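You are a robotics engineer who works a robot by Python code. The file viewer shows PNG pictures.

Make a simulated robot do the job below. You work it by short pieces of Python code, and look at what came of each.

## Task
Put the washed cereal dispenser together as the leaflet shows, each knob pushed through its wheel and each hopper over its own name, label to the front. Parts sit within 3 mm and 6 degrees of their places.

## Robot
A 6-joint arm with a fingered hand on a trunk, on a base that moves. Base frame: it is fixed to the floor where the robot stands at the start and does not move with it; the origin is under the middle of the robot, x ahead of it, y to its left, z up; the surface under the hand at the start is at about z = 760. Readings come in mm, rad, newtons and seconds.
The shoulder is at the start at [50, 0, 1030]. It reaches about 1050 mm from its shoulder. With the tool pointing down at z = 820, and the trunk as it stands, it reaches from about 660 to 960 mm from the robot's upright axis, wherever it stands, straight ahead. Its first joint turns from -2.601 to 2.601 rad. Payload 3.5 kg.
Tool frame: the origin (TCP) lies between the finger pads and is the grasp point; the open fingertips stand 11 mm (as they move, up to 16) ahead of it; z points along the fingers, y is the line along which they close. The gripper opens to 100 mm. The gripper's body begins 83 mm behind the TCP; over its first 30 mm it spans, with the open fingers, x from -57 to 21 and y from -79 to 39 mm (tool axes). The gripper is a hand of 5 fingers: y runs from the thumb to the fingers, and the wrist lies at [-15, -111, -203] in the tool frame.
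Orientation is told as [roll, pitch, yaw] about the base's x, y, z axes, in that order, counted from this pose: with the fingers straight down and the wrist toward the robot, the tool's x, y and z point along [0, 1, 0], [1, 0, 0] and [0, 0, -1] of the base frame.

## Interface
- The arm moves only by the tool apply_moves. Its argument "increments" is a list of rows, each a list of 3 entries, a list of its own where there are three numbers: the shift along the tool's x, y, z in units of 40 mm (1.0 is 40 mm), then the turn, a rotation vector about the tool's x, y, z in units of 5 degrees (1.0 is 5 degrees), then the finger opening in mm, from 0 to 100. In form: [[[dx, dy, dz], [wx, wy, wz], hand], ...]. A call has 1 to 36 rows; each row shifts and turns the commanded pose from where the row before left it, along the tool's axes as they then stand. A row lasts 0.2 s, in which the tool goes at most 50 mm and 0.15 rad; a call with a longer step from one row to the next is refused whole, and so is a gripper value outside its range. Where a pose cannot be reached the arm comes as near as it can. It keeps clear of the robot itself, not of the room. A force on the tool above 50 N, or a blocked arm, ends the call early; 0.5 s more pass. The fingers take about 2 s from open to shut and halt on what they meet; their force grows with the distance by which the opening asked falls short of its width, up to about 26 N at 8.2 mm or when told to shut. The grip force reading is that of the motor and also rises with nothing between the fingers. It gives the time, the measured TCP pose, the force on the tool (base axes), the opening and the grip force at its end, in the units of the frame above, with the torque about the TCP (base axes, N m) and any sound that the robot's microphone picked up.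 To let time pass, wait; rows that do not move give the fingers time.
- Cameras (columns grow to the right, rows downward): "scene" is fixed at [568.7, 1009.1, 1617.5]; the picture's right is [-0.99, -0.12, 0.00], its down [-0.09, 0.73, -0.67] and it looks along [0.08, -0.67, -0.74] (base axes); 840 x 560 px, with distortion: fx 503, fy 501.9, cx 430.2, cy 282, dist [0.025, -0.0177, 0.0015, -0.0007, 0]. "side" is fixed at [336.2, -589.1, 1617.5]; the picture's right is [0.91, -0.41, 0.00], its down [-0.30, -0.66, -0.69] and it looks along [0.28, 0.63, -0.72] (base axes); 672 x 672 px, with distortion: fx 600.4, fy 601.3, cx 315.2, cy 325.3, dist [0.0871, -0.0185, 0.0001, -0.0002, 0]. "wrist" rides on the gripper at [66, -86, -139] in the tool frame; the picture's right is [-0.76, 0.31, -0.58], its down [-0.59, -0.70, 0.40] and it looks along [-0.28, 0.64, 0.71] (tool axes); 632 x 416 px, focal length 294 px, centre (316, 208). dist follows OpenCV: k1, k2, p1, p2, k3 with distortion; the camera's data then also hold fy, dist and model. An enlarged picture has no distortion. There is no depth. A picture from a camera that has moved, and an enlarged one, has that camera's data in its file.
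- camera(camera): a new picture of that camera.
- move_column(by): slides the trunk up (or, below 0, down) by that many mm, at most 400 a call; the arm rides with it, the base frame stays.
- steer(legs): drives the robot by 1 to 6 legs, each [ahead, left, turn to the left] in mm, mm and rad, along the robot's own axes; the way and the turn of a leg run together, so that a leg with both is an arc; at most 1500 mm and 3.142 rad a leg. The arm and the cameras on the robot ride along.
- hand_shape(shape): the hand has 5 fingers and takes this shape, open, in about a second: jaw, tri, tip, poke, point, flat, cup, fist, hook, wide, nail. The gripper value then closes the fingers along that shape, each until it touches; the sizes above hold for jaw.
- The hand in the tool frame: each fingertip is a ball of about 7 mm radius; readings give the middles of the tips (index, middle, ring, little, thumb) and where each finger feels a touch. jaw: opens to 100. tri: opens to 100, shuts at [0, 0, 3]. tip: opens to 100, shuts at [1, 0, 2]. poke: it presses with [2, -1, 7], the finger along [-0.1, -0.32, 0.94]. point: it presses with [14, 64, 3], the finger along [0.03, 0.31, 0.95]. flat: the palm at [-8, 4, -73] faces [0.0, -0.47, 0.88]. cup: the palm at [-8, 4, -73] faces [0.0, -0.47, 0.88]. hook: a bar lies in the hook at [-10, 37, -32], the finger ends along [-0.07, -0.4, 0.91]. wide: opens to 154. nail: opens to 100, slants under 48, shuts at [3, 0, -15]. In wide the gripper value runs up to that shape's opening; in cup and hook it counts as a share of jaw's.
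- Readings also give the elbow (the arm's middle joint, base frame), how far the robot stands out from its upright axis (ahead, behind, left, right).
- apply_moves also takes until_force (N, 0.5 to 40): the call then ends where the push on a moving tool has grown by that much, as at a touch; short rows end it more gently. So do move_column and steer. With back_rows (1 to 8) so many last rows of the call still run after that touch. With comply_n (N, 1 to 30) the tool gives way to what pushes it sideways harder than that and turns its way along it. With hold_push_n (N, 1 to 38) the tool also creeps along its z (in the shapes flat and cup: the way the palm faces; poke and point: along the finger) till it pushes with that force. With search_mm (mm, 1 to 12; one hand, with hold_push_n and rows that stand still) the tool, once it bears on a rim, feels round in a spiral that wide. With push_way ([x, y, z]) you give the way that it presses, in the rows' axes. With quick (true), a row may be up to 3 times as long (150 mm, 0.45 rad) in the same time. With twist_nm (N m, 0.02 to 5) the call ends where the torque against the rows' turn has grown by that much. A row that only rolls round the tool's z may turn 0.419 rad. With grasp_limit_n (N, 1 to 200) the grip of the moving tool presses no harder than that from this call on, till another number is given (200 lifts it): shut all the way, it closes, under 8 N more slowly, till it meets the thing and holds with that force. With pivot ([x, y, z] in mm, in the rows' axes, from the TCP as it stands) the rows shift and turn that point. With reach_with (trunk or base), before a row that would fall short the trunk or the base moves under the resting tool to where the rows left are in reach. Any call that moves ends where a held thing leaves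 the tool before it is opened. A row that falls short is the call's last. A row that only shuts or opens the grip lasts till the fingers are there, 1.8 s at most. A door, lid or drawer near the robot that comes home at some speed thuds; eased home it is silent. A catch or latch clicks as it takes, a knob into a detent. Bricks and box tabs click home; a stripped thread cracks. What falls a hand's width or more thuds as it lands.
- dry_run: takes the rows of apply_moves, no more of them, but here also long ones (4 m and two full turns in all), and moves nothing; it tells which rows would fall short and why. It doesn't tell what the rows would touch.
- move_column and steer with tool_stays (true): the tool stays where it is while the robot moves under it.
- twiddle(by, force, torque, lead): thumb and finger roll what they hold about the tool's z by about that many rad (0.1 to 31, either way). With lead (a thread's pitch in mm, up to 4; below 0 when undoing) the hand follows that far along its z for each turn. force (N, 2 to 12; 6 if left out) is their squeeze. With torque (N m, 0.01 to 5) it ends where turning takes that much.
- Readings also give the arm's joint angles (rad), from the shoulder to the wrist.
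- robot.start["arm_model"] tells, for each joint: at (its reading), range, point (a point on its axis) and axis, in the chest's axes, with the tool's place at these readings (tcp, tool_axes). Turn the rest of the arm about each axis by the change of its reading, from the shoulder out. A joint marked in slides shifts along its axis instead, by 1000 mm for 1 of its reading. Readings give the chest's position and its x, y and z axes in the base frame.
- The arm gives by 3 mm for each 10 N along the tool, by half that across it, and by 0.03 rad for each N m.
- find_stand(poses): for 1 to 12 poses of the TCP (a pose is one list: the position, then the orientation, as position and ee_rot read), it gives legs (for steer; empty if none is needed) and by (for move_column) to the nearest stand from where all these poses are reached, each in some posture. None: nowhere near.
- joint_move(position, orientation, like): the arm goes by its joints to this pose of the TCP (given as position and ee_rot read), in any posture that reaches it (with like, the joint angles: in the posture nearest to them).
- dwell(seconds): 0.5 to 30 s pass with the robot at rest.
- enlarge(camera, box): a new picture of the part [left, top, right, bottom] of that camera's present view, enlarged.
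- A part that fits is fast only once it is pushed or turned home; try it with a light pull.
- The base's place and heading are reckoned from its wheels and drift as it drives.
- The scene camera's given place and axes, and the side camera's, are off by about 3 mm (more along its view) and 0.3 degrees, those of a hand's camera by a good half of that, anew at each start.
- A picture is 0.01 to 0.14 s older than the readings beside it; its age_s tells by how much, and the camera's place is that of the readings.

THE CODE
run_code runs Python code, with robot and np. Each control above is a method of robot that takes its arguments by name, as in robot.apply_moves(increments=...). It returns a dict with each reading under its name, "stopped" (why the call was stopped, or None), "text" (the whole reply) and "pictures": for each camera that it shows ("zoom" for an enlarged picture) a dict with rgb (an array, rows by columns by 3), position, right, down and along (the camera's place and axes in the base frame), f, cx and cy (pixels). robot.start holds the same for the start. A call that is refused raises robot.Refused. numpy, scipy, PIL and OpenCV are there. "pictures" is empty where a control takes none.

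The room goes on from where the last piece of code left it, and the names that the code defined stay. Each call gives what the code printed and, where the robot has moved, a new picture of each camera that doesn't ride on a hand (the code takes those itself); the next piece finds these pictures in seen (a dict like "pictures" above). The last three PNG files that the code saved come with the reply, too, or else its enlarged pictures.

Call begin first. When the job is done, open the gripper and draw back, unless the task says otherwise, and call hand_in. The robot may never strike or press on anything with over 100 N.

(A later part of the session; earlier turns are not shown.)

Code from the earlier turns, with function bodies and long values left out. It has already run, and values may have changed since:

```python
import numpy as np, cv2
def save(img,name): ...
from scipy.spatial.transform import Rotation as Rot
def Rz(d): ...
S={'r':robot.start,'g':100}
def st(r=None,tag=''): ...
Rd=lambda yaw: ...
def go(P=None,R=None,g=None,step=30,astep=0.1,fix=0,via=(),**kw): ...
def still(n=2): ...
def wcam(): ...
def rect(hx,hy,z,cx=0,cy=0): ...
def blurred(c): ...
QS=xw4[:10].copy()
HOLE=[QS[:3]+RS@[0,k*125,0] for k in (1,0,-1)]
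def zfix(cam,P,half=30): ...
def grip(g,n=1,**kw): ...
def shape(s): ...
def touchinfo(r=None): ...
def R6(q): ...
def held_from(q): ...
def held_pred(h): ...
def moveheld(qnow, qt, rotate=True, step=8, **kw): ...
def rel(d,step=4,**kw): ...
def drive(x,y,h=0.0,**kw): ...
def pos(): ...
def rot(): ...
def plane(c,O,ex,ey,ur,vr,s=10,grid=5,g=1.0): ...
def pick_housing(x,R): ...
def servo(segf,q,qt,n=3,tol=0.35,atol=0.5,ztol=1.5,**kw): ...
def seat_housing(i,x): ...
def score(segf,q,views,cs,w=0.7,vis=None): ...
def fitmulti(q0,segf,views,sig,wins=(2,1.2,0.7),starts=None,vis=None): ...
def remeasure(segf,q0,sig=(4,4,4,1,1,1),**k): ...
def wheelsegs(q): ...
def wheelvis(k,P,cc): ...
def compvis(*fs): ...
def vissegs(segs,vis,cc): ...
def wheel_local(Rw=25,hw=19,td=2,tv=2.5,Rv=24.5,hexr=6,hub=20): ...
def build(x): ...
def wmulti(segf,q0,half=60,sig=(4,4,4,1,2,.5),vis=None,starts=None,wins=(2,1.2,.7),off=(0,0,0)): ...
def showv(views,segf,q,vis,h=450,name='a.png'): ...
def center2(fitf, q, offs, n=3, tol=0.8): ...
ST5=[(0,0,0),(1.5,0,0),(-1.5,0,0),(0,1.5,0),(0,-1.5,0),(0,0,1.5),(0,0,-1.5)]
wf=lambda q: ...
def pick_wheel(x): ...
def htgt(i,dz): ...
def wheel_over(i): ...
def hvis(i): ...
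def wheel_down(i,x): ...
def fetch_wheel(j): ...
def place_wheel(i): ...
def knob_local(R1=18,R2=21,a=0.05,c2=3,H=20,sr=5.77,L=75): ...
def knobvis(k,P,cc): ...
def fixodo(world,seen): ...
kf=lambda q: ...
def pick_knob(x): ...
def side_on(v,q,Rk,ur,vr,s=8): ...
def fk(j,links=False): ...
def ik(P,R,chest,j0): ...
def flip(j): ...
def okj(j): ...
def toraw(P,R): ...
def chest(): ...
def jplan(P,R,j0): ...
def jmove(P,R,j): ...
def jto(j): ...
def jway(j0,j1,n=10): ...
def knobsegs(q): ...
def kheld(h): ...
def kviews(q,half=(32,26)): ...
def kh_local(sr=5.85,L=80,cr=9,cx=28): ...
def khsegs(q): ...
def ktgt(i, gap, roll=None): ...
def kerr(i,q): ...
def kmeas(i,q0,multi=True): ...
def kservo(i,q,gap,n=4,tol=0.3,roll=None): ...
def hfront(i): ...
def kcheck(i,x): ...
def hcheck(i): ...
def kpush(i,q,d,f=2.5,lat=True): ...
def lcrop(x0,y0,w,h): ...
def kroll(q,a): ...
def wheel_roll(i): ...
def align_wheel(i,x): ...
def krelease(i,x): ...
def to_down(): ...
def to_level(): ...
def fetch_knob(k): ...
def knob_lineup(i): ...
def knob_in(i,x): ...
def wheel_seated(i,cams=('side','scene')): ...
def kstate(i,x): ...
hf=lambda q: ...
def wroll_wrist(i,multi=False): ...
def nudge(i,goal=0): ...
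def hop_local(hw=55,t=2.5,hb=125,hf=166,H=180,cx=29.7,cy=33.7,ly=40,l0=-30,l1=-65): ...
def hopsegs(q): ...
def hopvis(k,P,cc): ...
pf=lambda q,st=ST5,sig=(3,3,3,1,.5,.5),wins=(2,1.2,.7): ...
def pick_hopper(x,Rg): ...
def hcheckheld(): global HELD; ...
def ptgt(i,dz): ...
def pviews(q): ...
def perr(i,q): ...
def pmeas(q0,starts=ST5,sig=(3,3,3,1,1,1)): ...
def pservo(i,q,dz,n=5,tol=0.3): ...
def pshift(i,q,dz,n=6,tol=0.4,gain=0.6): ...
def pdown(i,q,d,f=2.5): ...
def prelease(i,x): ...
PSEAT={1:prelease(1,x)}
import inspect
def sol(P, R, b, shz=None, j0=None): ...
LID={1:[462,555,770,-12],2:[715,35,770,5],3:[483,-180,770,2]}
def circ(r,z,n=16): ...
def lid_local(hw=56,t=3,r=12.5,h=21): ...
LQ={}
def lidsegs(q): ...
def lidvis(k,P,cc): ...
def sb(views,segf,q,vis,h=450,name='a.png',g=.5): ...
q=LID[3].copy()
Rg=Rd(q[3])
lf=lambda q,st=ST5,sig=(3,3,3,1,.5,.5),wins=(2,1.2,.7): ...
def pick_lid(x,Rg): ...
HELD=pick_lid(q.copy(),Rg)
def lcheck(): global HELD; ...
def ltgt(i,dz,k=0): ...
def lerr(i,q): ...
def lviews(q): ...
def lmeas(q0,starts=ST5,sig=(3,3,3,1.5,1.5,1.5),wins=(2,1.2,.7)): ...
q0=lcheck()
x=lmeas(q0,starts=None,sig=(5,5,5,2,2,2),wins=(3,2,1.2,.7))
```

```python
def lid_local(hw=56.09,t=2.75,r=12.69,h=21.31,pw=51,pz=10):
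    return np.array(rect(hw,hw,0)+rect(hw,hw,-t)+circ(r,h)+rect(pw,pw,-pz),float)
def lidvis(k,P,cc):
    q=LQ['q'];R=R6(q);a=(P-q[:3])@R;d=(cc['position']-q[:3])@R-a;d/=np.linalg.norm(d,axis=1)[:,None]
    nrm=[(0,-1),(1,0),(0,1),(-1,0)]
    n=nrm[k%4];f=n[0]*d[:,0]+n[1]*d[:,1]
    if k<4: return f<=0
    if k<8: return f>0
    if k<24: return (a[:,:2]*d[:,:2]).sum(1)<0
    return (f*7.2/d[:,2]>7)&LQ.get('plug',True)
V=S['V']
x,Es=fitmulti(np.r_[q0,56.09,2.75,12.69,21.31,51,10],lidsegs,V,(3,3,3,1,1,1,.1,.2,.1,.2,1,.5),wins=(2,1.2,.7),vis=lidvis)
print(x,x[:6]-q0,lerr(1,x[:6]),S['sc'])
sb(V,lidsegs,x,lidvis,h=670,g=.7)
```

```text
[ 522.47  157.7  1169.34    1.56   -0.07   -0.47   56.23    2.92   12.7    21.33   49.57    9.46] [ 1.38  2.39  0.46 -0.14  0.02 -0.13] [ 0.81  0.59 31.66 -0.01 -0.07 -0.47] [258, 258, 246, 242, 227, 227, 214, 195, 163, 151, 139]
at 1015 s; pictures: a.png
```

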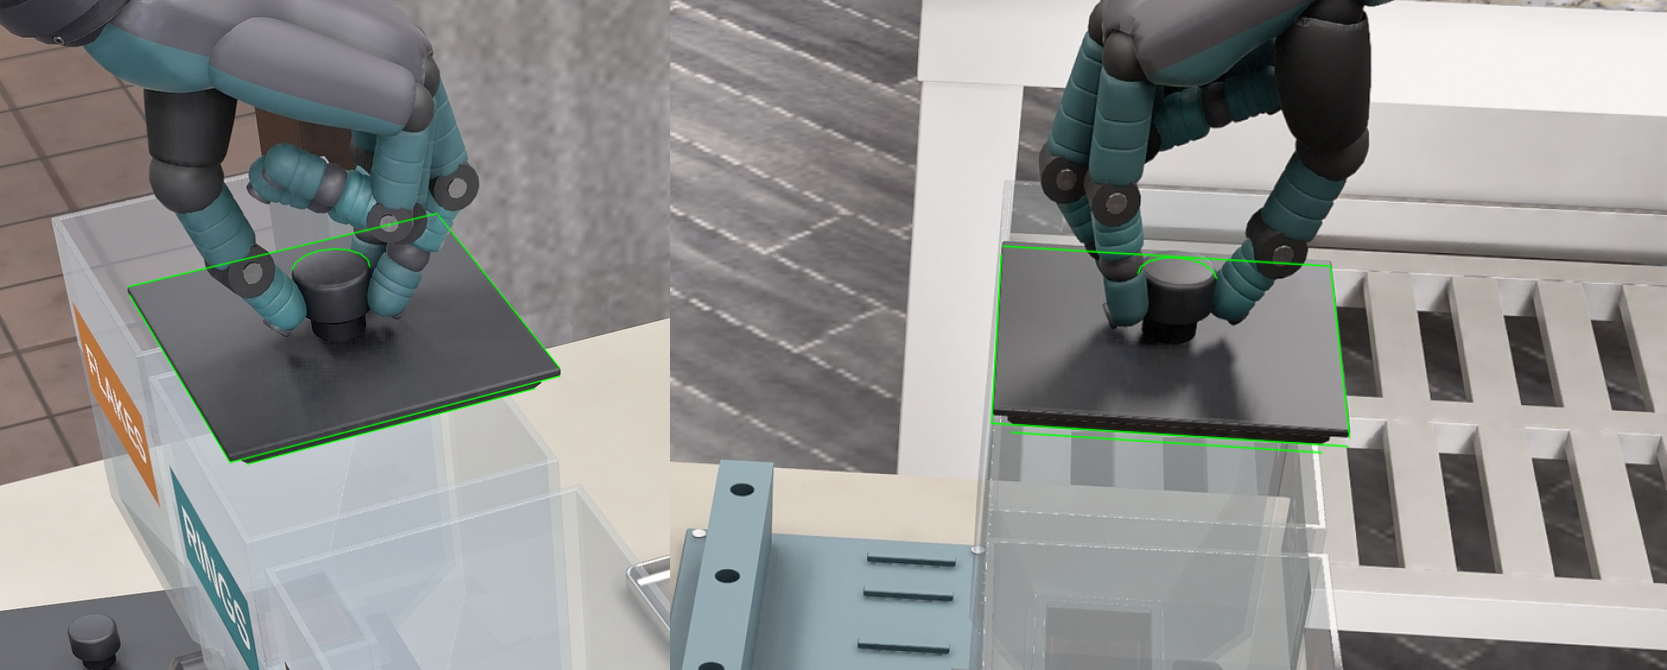

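```python
STL=[(0,a,b) for a in (-3,-1.5,0,1.5,3) for b in (-2,0,2,4)]
x,Es=fitmulti(np.r_[q0+[1.4,0,0,0,0,0],56.15,2.75,12.69,21.31,50.5,10],lidsegs,V,(3,3,3,1,1,1,.1,.2,.1,.2,1,.5),wins=(1.2,.7,.5),vis=lidvis,starts=STL)
print(x,x[:6]-q0,lerr(1,x[:6]),S['sc'])
sb(V,lidsegs,x,lidvis,h=670,g=.7)
```

```text
[ 522.09  155.65 1170.45    1.59    0.04   -0.44   56.15    2.75   12.69   21.33   49.1     9.41] [ 1.    0.34  1.57 -0.11  0.13 -0.1 ] [ 0.37 -1.43 32.77  0.02  0.04 -0.44] [279, 279, 260, 260, 258, 257, 252, 245, 243, 241, 234, 223, 220, 191, 190, 180, 178, 178, 177, 176]
at 1015 s; pictures: a.png
```

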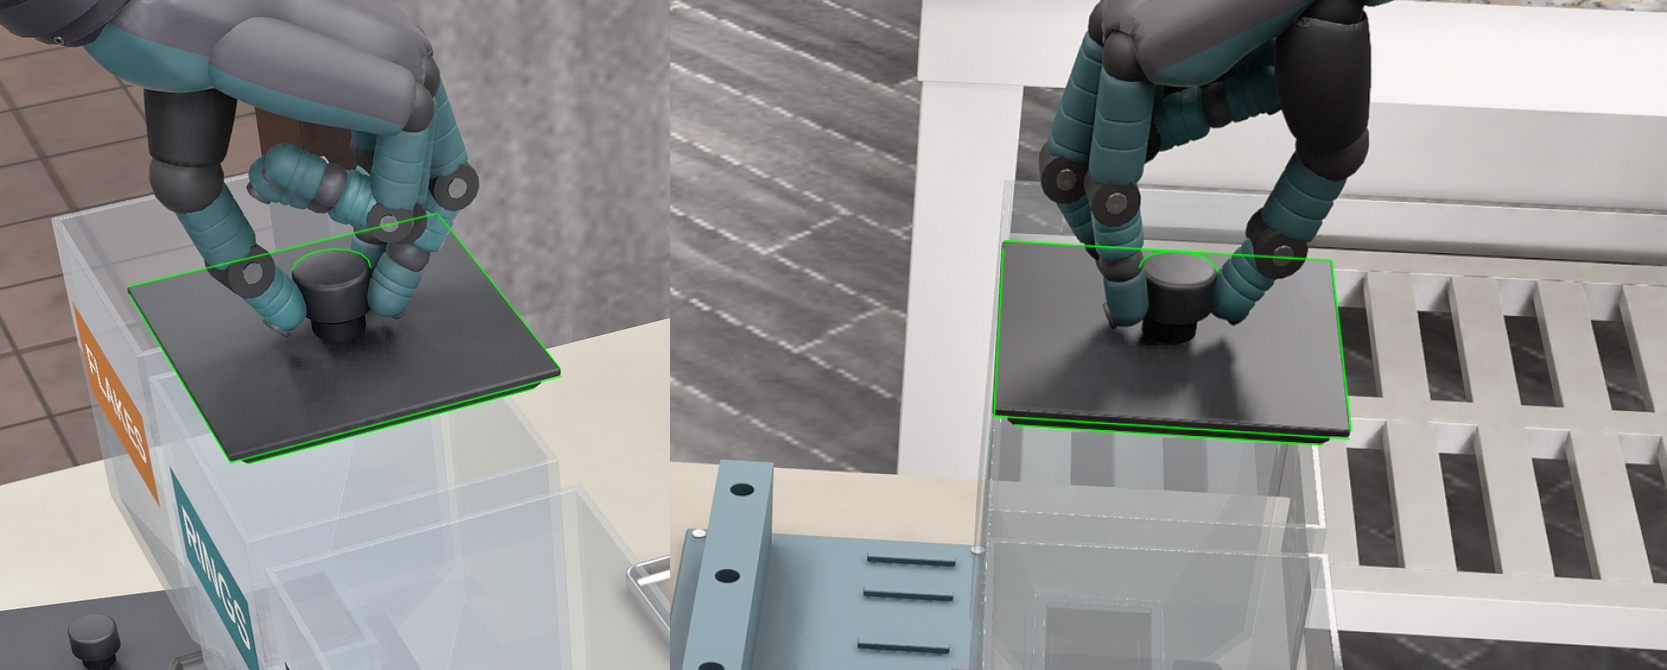

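```python
LL=lid_local(56.15,2.75,12.69,21.33,49.5,9.6);x=x[:6]
STM=[(0,0,0),(0,1.5,1),(0,-1.5,1),(0,1.5,-1),(0,-1.5,-1),(0,0,2),(0,0,-2),(1.5,0,0),(-1.5,0,0)]
def lmeas(q0,starts=STM,sig=(3,3,3,1.5,1.5,1.5),wins=(1.2,.7,.5)):
    V=lviews(q0);S['V']=V
    x,Es=fitmulti(q0,lidsegs,V,sig,wins=wins,vis=lidvis,starts=starts);return x
def lshift(i,q,dz,n=6,tol=0.5,gain=0.7):
    for j in range(n):
        e=lerr(i,q)-[0,0,dz,0,0,0]
        if np.abs(e[:2]).max()<tol and abs(e[2])<1.3 and abs(e[3])<0.6 and np.abs(e[4:]).max()<1.2: break
        if abs(e[3])>0.6 or np.abs(e[4:]).max()>1.2:
            qn=ltgt(i,dz,round((q[3]-PSEAT[i][3])/90));moveheld(q,qn,step=4)
        else:
            d=-Rz(PSEAT[i][3])@(e[:3]*np.r_[gain,gain,0.95]);rel(d,step=4);qn=q.copy();qn[:3]+=d
        still(2);q=lmeas(qn);print(' lid',lerr(i,q),S['sc'][:3])
    return q
def ldown(i,q,d,f=2.5):
    p0=pos();r=rel([0,0,-d],step=1,until_force=f);stp=r['stopped'];qn=q.copy();qn[2]+=pos()[2]-p0[2] if stp else -d
    r=still(3);q=lmeas(qn);print('down',lerr(i,q),S['sc'][:2],'stop' if stp else '',r.get('mean force'));return q,stp
x=lshift(1,x,14,n=1);x=lshift(1,x,10.5)
sb(S['V'],lidsegs,x,lidvis,h=670,g=.7)
```

```text
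lid [ 0.56 -0.16 13.08  1.17  0.01 -0.43] [239, 218, 204]
 lid [ 0.47 -1.13 11.26  0.36  0.21  0.07] [250, 246, 238]
 lid [ 0.74 -0.14 10.19  0.38  0.21  0.06] [253, 242, 237]
 lid [ 0.71  2.58 11.15  0.15  0.32  0.11] [267, 246, 246]
 lid [ 0.28  0.67 11.03 -0.57  0.33  0.02] [264, 262, 254]
 lid [-0.09  0.52  9.77 -0.57  0.32  0.04] [261, 249, 236]
 lid [-0.58 -0.61 10.71 -0.59  0.31  0.03] [257, 252, 230]
at 1023 s; pictures: scene, side, a.png
```

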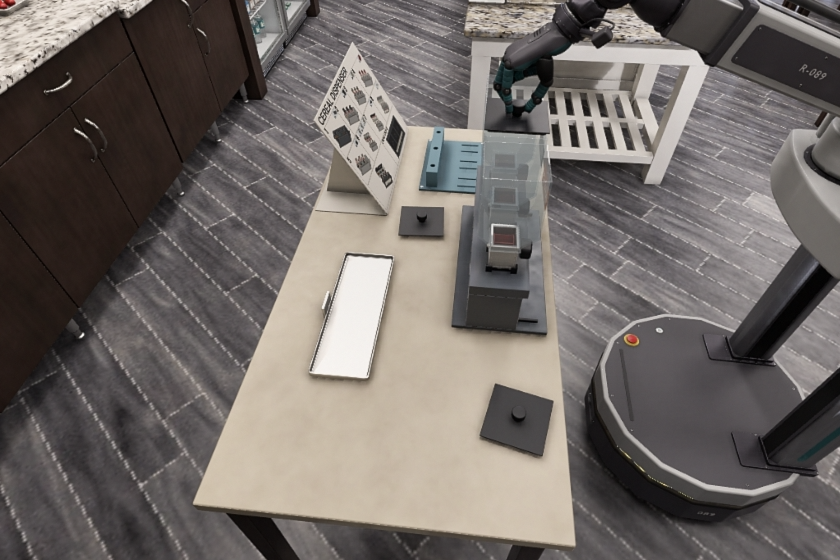

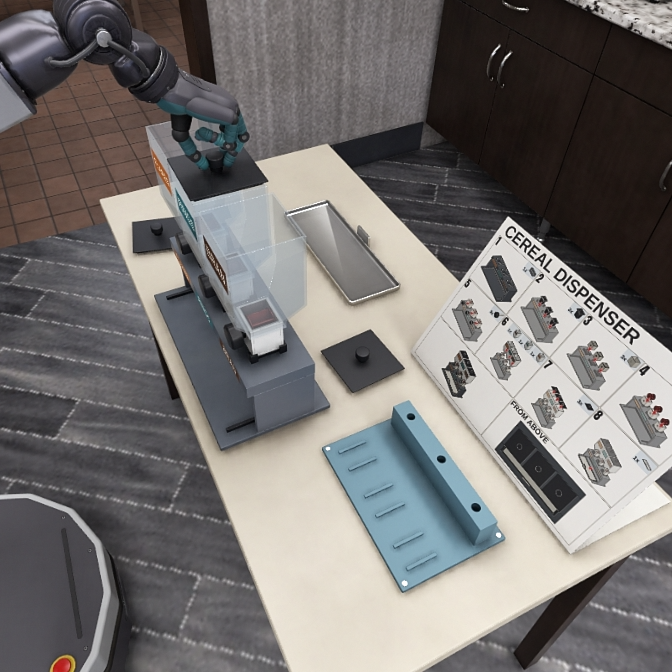

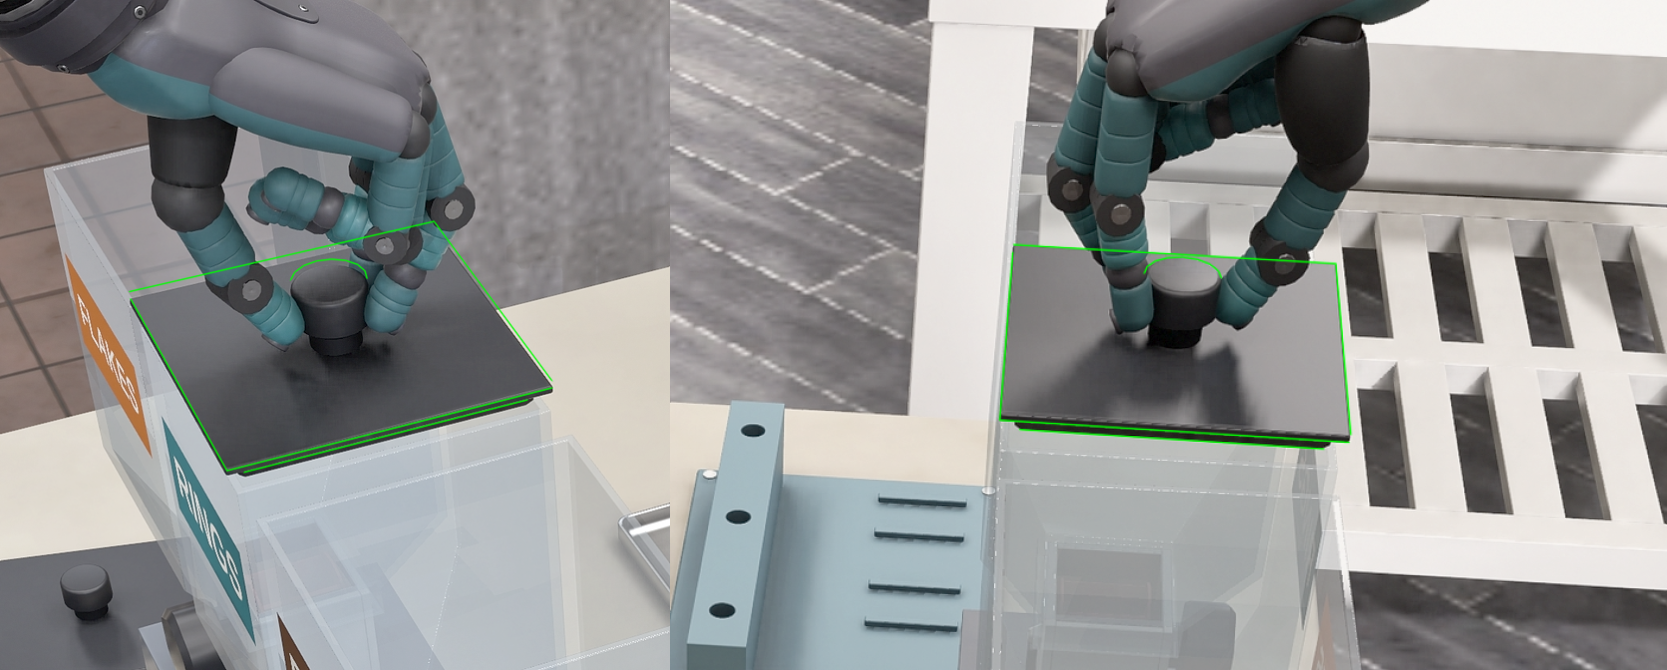

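```python
def lidvis(k,P,cc):
    q=LQ['q'];R=R6(q);a=(P-q[:3])@R;d=(cc['position']-q[:3])@R-a;d/=np.linalg.norm(d,axis=1)[:,None]
    nrm=[(0,-1),(1,0),(0,1),(-1,0)]
    n=nrm[k%4];f=n[0]*d[:,0]+n[1]*d[:,1]
    if k<4: return f<=0
    if k<8: return (f>0)&((f/d[:,2]<0.85)|(not LQ.get('plug',True)))
    if k<24: return ((a[:,:2]*d[:,:2]).sum(1)<0)&LQ.get('knob',True)
    return (f/d[:,2]>1.0)&LQ.get('plug',True)
def dk(v,lo=92,hi=150):
    w={k:v[k] for k in v if k not in('blur','bl','blurred')};g=v['rgb'].astype(np.float32).mean(2)
    w['rgb']=np.repeat((np.clip(g,lo,hi)-lo)[...,None]*(255/(hi-lo)),3,2).astype(np.uint8);return w
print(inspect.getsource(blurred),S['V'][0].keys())
def lmeas(q0,starts=STM,sig=(3,3,3,1.5,1.5,1.5),wins=(2,1.2,.7),V=None):
    V=V or lviews(q0);S['V']=V;D=[dk(v) for v in V];S['D']=D;LQ['knob']=False
    x,Es=fitmulti(q0,lidsegs,D,sig,wins=wins,vis=lidvis,starts=starts);LQ['knob']=True;return x
x=lmeas(x,V=S['V']);print(lerr(1,x),S['sc'])
sb(S['V'],lidsegs,x,lidvis,h=670,g=.7);sb(S['D'],lidsegs,x,lidvis,h=450,g=1,name='b.png')
```

```text
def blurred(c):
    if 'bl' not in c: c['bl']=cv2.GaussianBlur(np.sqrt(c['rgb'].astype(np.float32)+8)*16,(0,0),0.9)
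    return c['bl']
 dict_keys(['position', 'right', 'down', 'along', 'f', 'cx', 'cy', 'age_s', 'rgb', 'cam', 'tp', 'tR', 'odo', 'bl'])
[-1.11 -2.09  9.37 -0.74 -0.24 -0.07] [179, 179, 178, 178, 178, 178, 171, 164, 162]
at 1023 s; pictures: a.png, b.png
```

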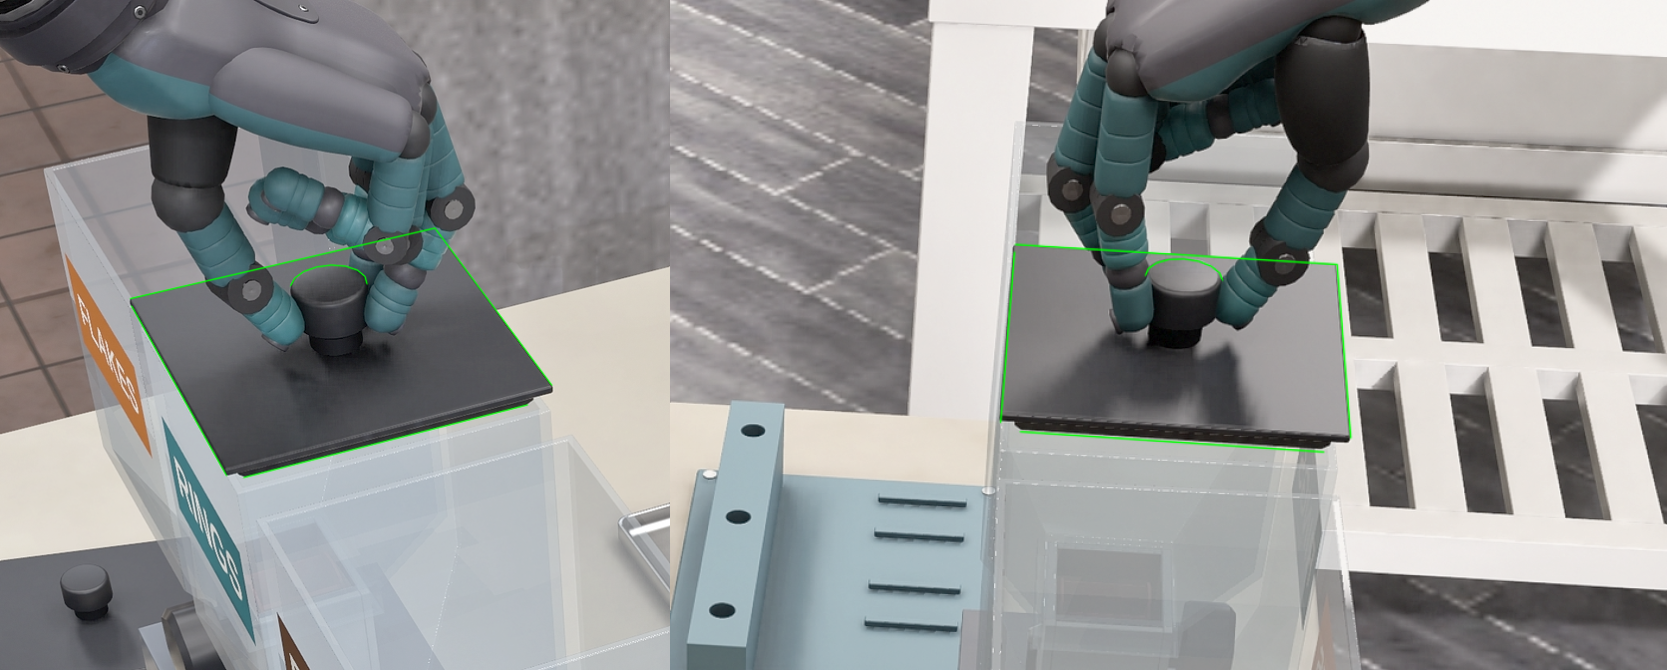

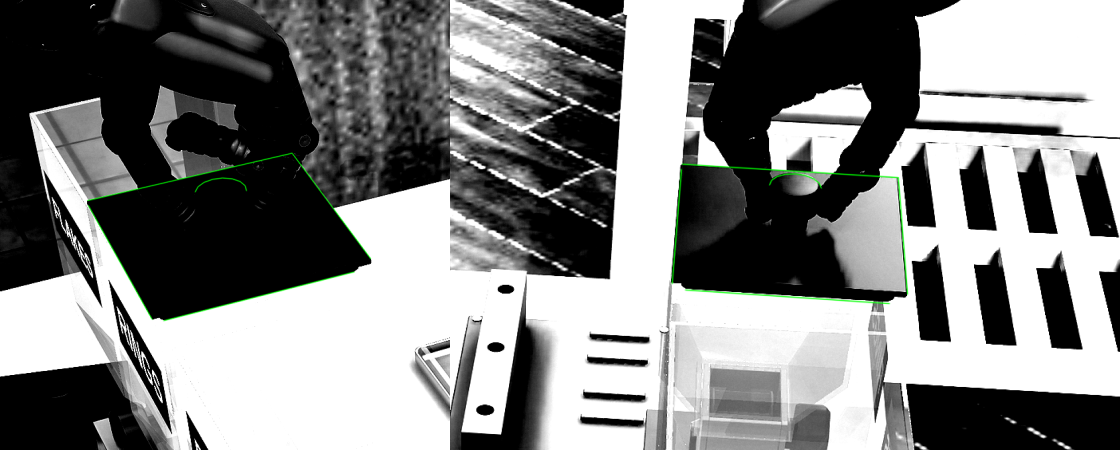

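```python
def lmeas(q0,starts=STM,sig=(3,3,3,1.5,1.5,1.5),wins=(2,1.2,.7),V=None):
    V=V or lviews(q0);S['V']=V;D=[dk(V[0],70,150),dk(V[1],70,215)];S['D']=D
    x,Es=fitmulti(q0,lidsegs,D,sig,wins=wins,vis=lidvis,starts=starts);return x
x=lmeas(x,V=S['V']);print(lerr(1,x),S['sc'])
x=lshift(1,x,10.5,tol=0.6)
sb(S['V'],lidsegs,x,lidvis,h=670,g=.7)
```

```text
[-1.19 -2.37  9.56 -0.64 -0.08 -0.15] [208, 206, 205, 205, 205, 204, 204, 203, 203]
 lid [-0.02  0.41  9.76 -0.28  0.33  0.34] [193, 193, 192]
at 1024 s; pictures: scene, side, a.png
```

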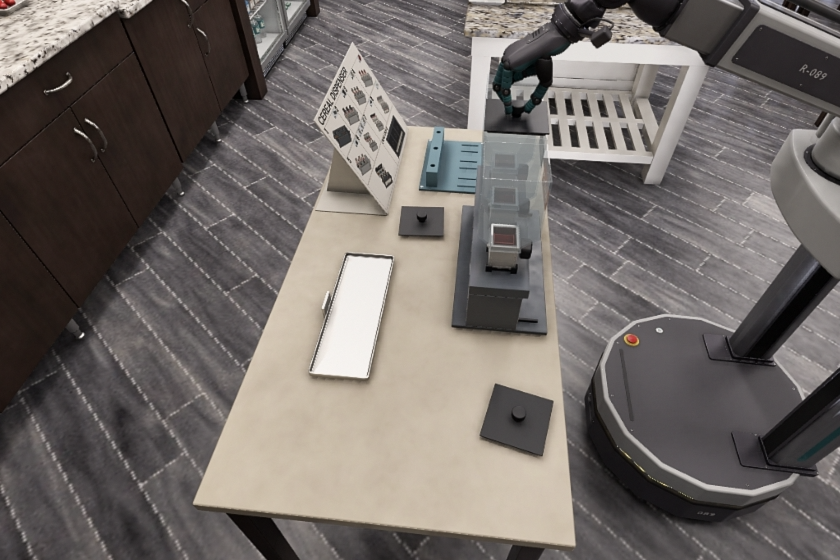

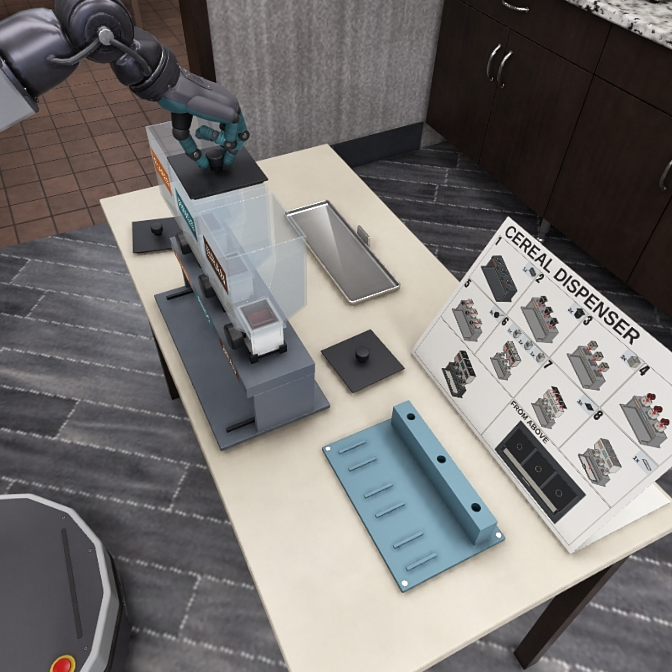

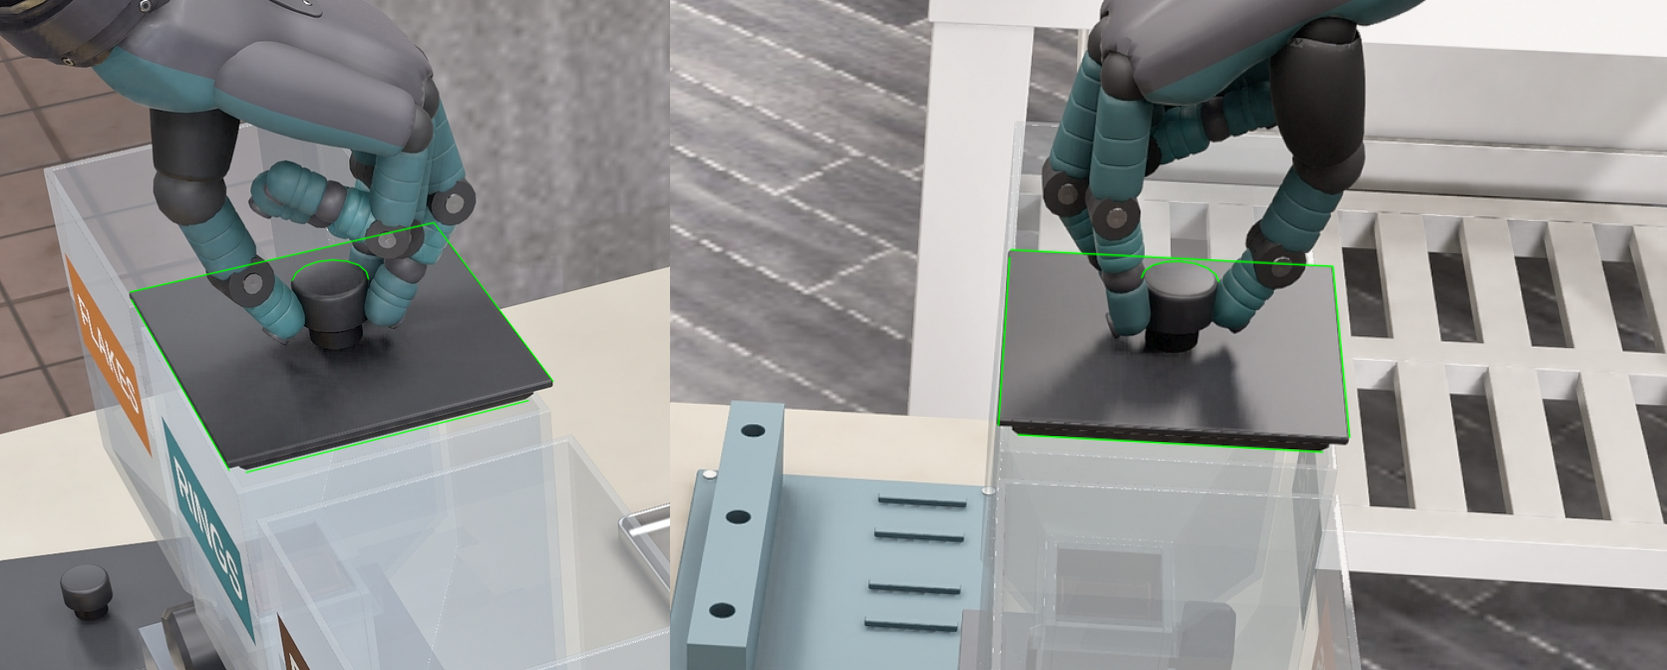

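```python
x,stp=ldown(1,x,6,f=2)
sb(S['V'],lidsegs,x,lidvis,h=670,g=.7)
```

```text
down [ 0.61  0.34  4.05 -0.11 -0.65 -0.25] [202, 200]  [0.37, -0.15, -0.83]
at 1026 s; pictures: scene, side, a.png
```

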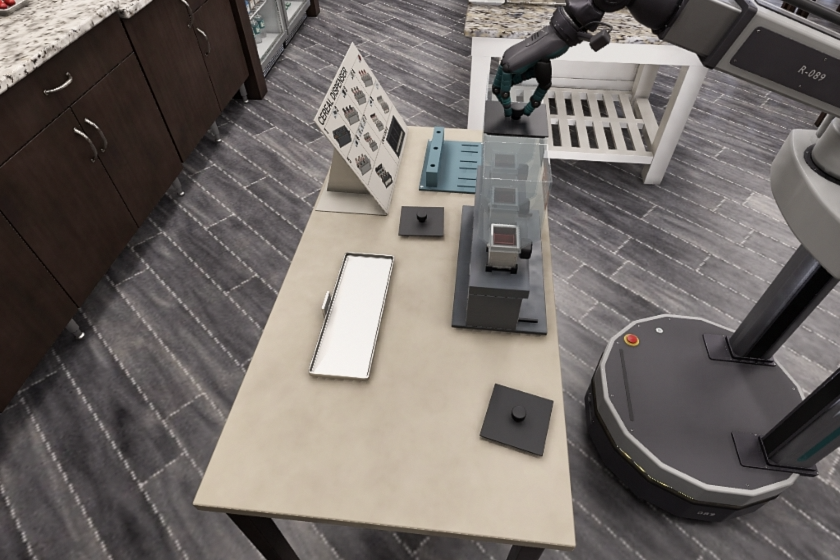

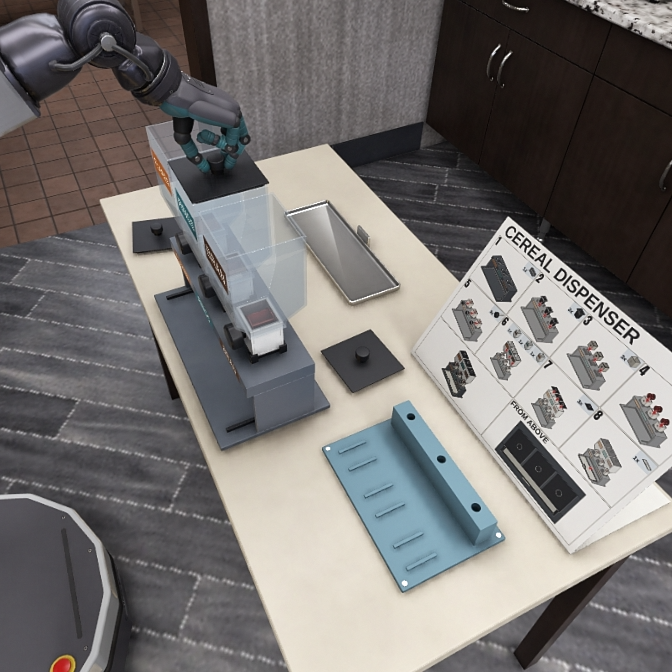

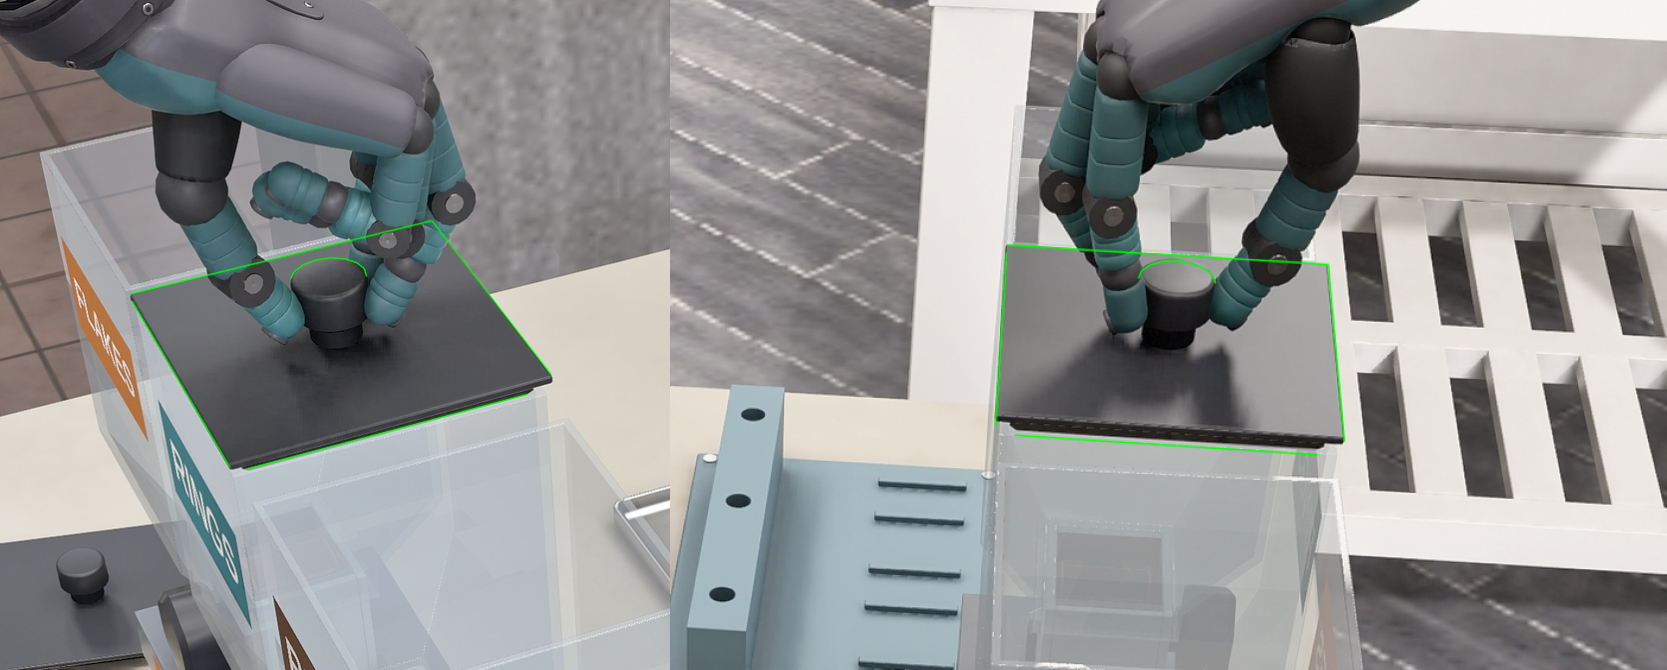

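```python
LQ['plug']=False
x,stp=ldown(1,x,8,f=2.5)
sb(S['V'],lidsegs,x,lidvis,h=670,g=.7)
```

```text
down [ 0.14  1.59 -1.09  0.22 -0.11 -0.05] [222, 211] stop [0.08, -0.2, 0.41]
at 1029 s; pictures: scene, side, a.png
```

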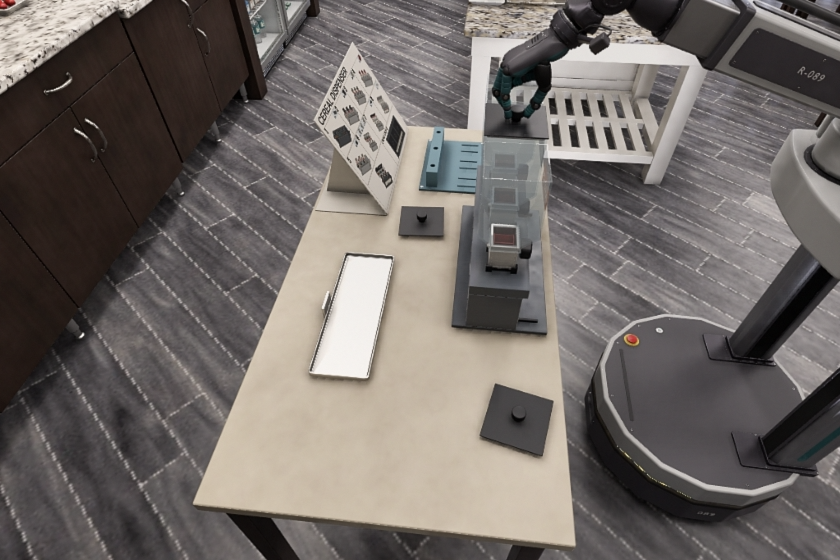

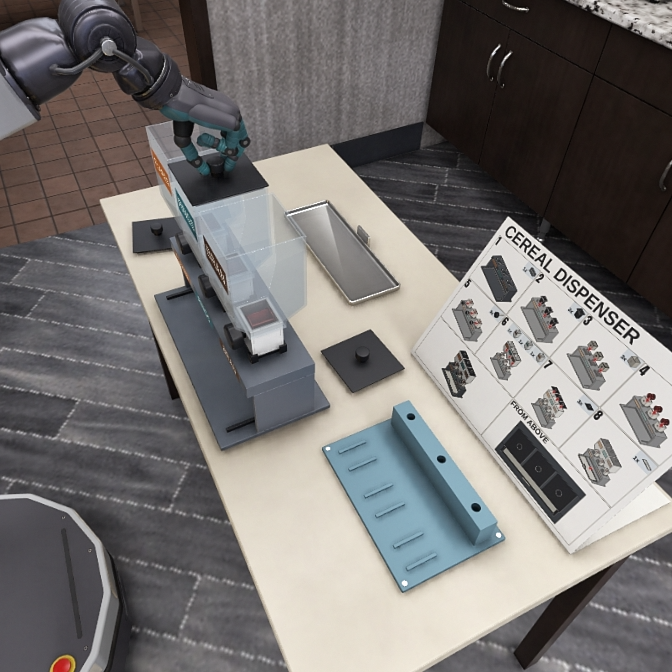

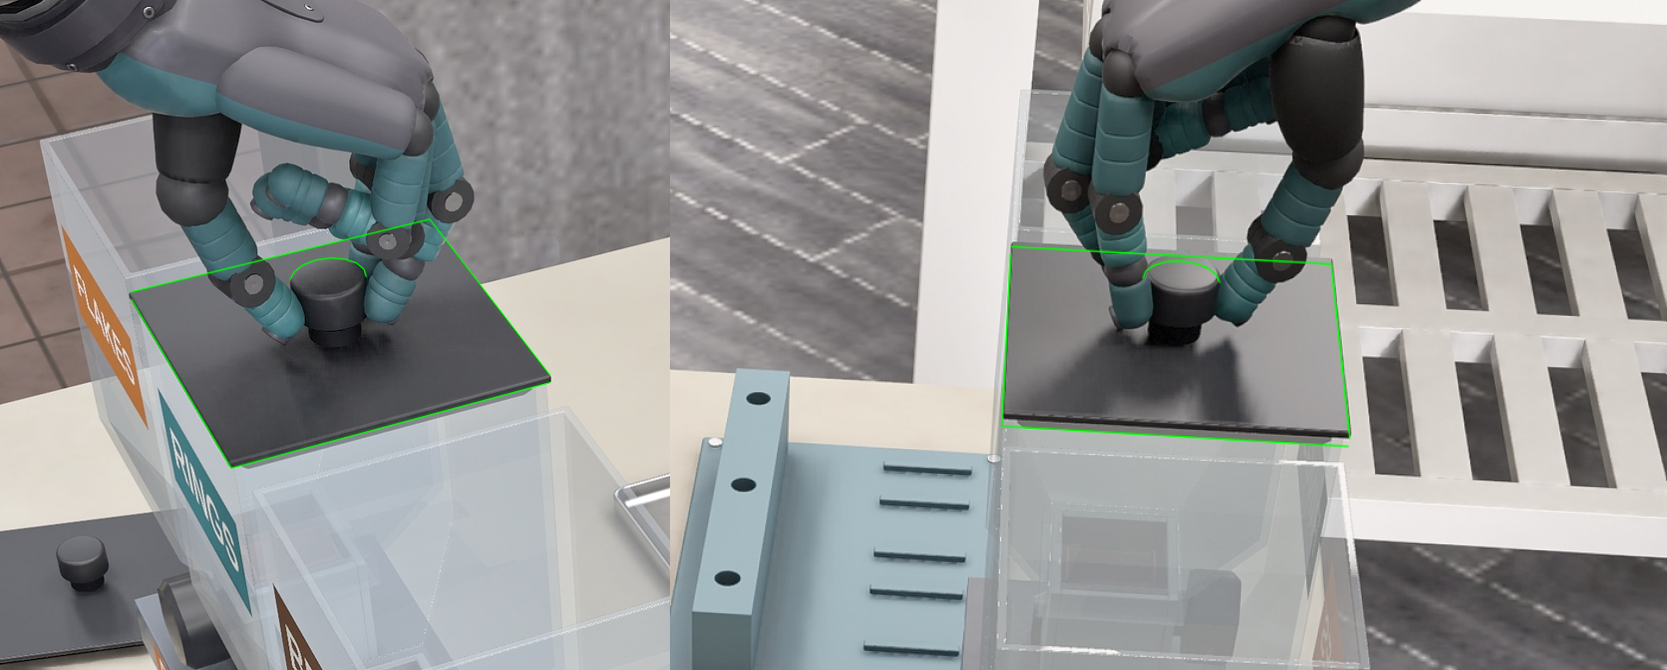

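```python
def lfinal(i,k=0):
    LQ['plug']=False;q0=ltgt(i,0,k);V=lviews(q0);S['V']=V;D=[dk(V[0],60,135),dk(V[1],50,150)]
    x,Es=fitmulti(q0,lidsegs,D,(3,3,3,1.5,1.5,1.5),wins=(1.5,1,.7),vis=lidvis,starts=STM)
    print('final',lerr(i,x),x-np.r_[HOLE[i]+[0,0,239],QS[3],0,0],S['sc']);sb(V,lidsegs,x,lidvis,h=670,g=.7);LQ['plug']=True;return x
def lrelease(i):
    for g in (19,22,25,29,36,46): grip(g,1)
    still(2);print(touchinfo()[-1]);r=rel([0,0,20],step=4,until_force=3);st();rel([0,0,45],step=15)
    return lfinal(i)
LSEAT={};LSEAT[1]=lrelease(1)
```

```text
fingertips: [[8.7, 30.4, 3.6], [-8.5, 29.3, 4.0], [-24.6, -17.1, -41.2], [-32.9, -16.4, -49.7], [-1.2, -30.7, 3.5]]
 p [524.1, 159.7, 1172.9] e [ 0.6 -0.6  3. ] F [0.5, 0.0, -0.6] op 45.7 gf 0.0 stop None
final [-0.29 -0.29  0.14  0.04 -0.09 -0.07] [-0.2  -0.74  0.27  0.04 -0.09 -0.07] [253, 240, 239, 239, 236, 219, 212, 209, 208]
at 1036 s; pictures: scene, side, a.png
```

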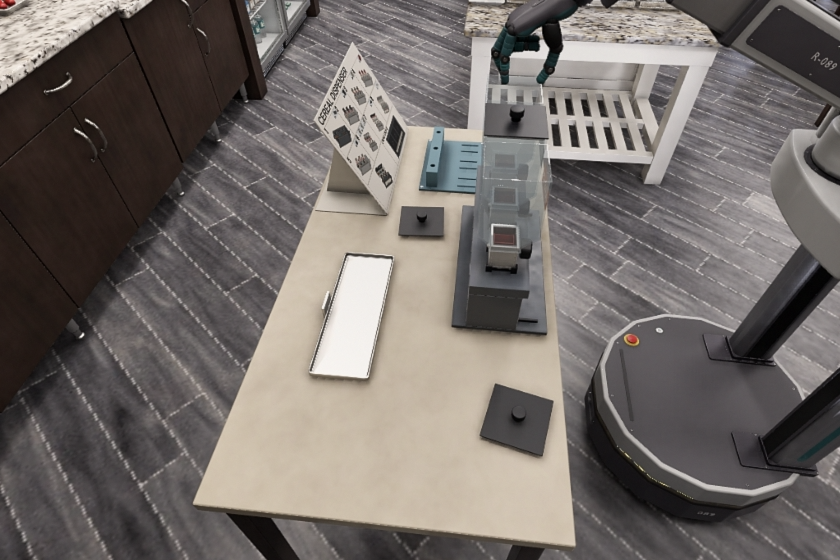

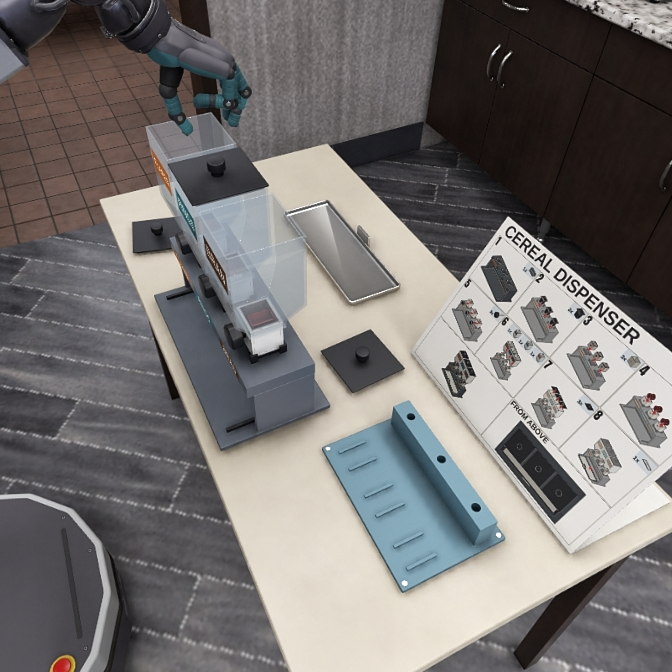

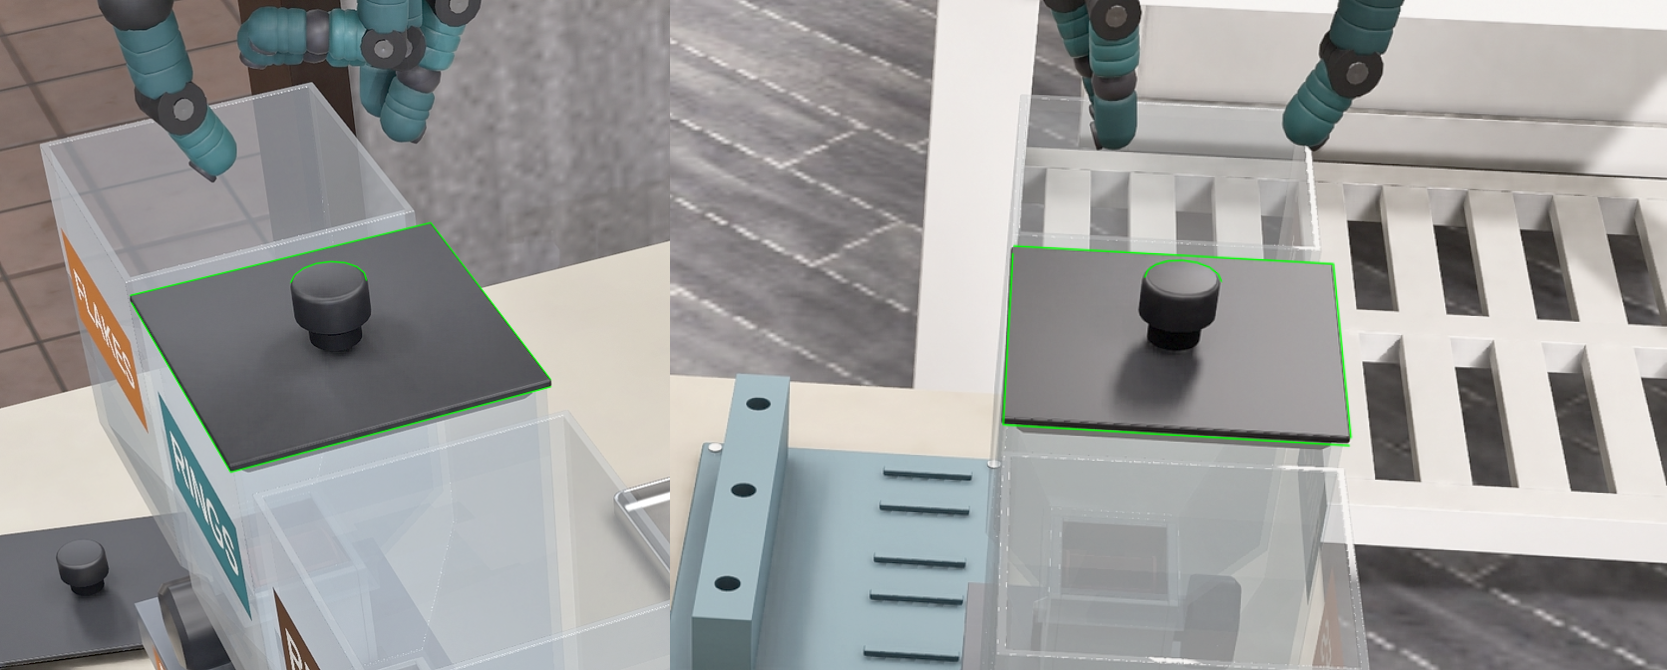

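```python
print(sol((715.7,32.2,785),Rd(90),(0,-400,0)),sol((735,0,1220),Rd(90),(0,-400,0)),sol((735,0,1220),Rd(60),(0,-400,0)))
go([560,100,1240],Rd(20),g=50,step=20)
drive(-150,-250,0);drive(-5,-400,0);st()
go([730,-10,1150],Rd(88),step=25,astep=.08,via=[([730,-200,1200],Rd(60))]);st();print(S['r']['joint angles'])
save(wcam()['rgb'],'a.png')
```

```text
(array([-0.44,  1.3 ,  0.  ,  0.3 ,  0.66, -1.09, -1.38]), True) (array([-0.39,  1.86,  0.  ,  0.31,  0.59, -1.58, -1.09]), True) (array([-0.44,  1.88,  0.  ,  0.26,  0.36, -1.35, -0.6 ]), True)
base [-148.3  -252.2    -0.01] None
base [   1.3 -396.9   -0. ] None
 p [717.6, -409.5, 1239.6] e [ 0.1 -0.1 19.7] F [-0.4, -0.3, 0.1] op 50.4 gf 0.1 stop None
 p [731.8, -4.0, 1148.0] e [ 0.1 -0.1 87.7] F [0.2, 0.0, 0.1] op 50.4 gf 0.1 stop None
[-0.382, 1.777, 0.0, 0.283, 0.585, -1.491, -1.107]
at 1046 s; pictures: scene, side, a.png
```

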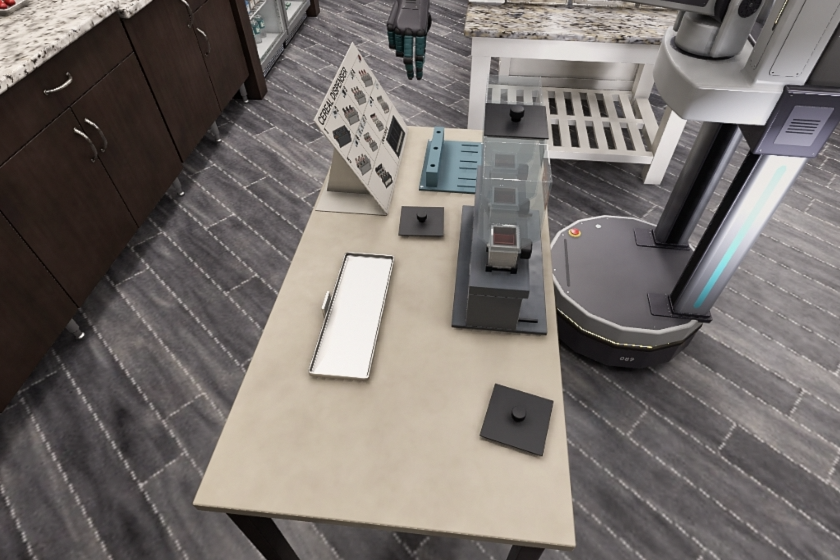

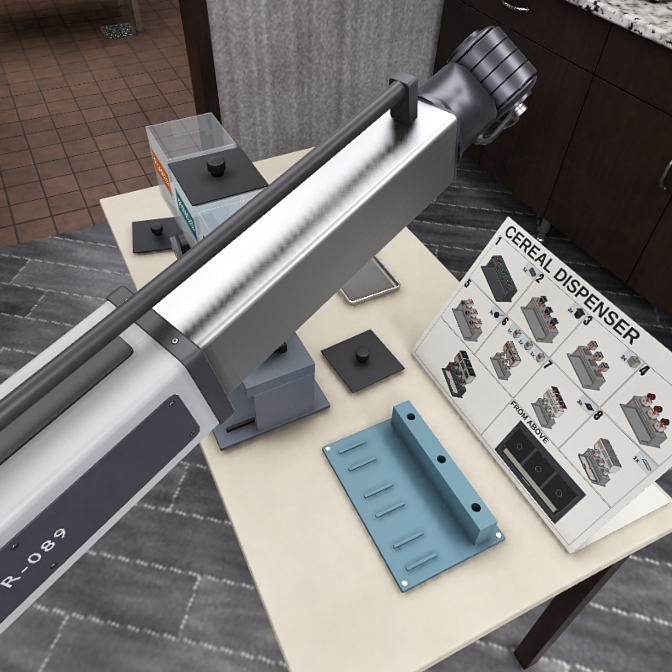

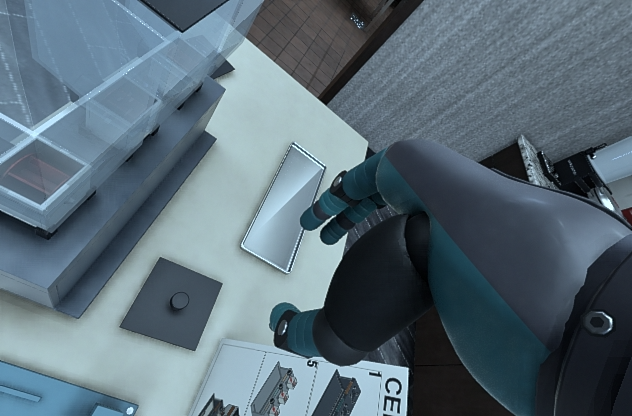

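```python
go([730,-10,900],Rd(88),step=20);st()
q=LID[2].copy();x=lf(q,st=None,sig=(8,8,3,1.5,.3,.3),wins=(5,3,1.2,.7));print(x-q,S['wq'],S['sc'])
sb([S['w'],zfix('scene',[650,-50,950],90)],lidsegs,x,lidvis,h=550,g=.8)
```

```text
p [738.2, -9.3, 905.7] e [ 0.2  0.1 88.1] F [-0.2, -0.1, 0.1] op 50.4 gf 0.0 stop None
[ 0.7   0.82  0.46  0.17 -0.18 -0.05] (156, 0.05) [149, 149, 149, 149, 149, 149, 149, 149, 107, 105, 104]
at 1049 s; pictures: scene, side, a.png
```

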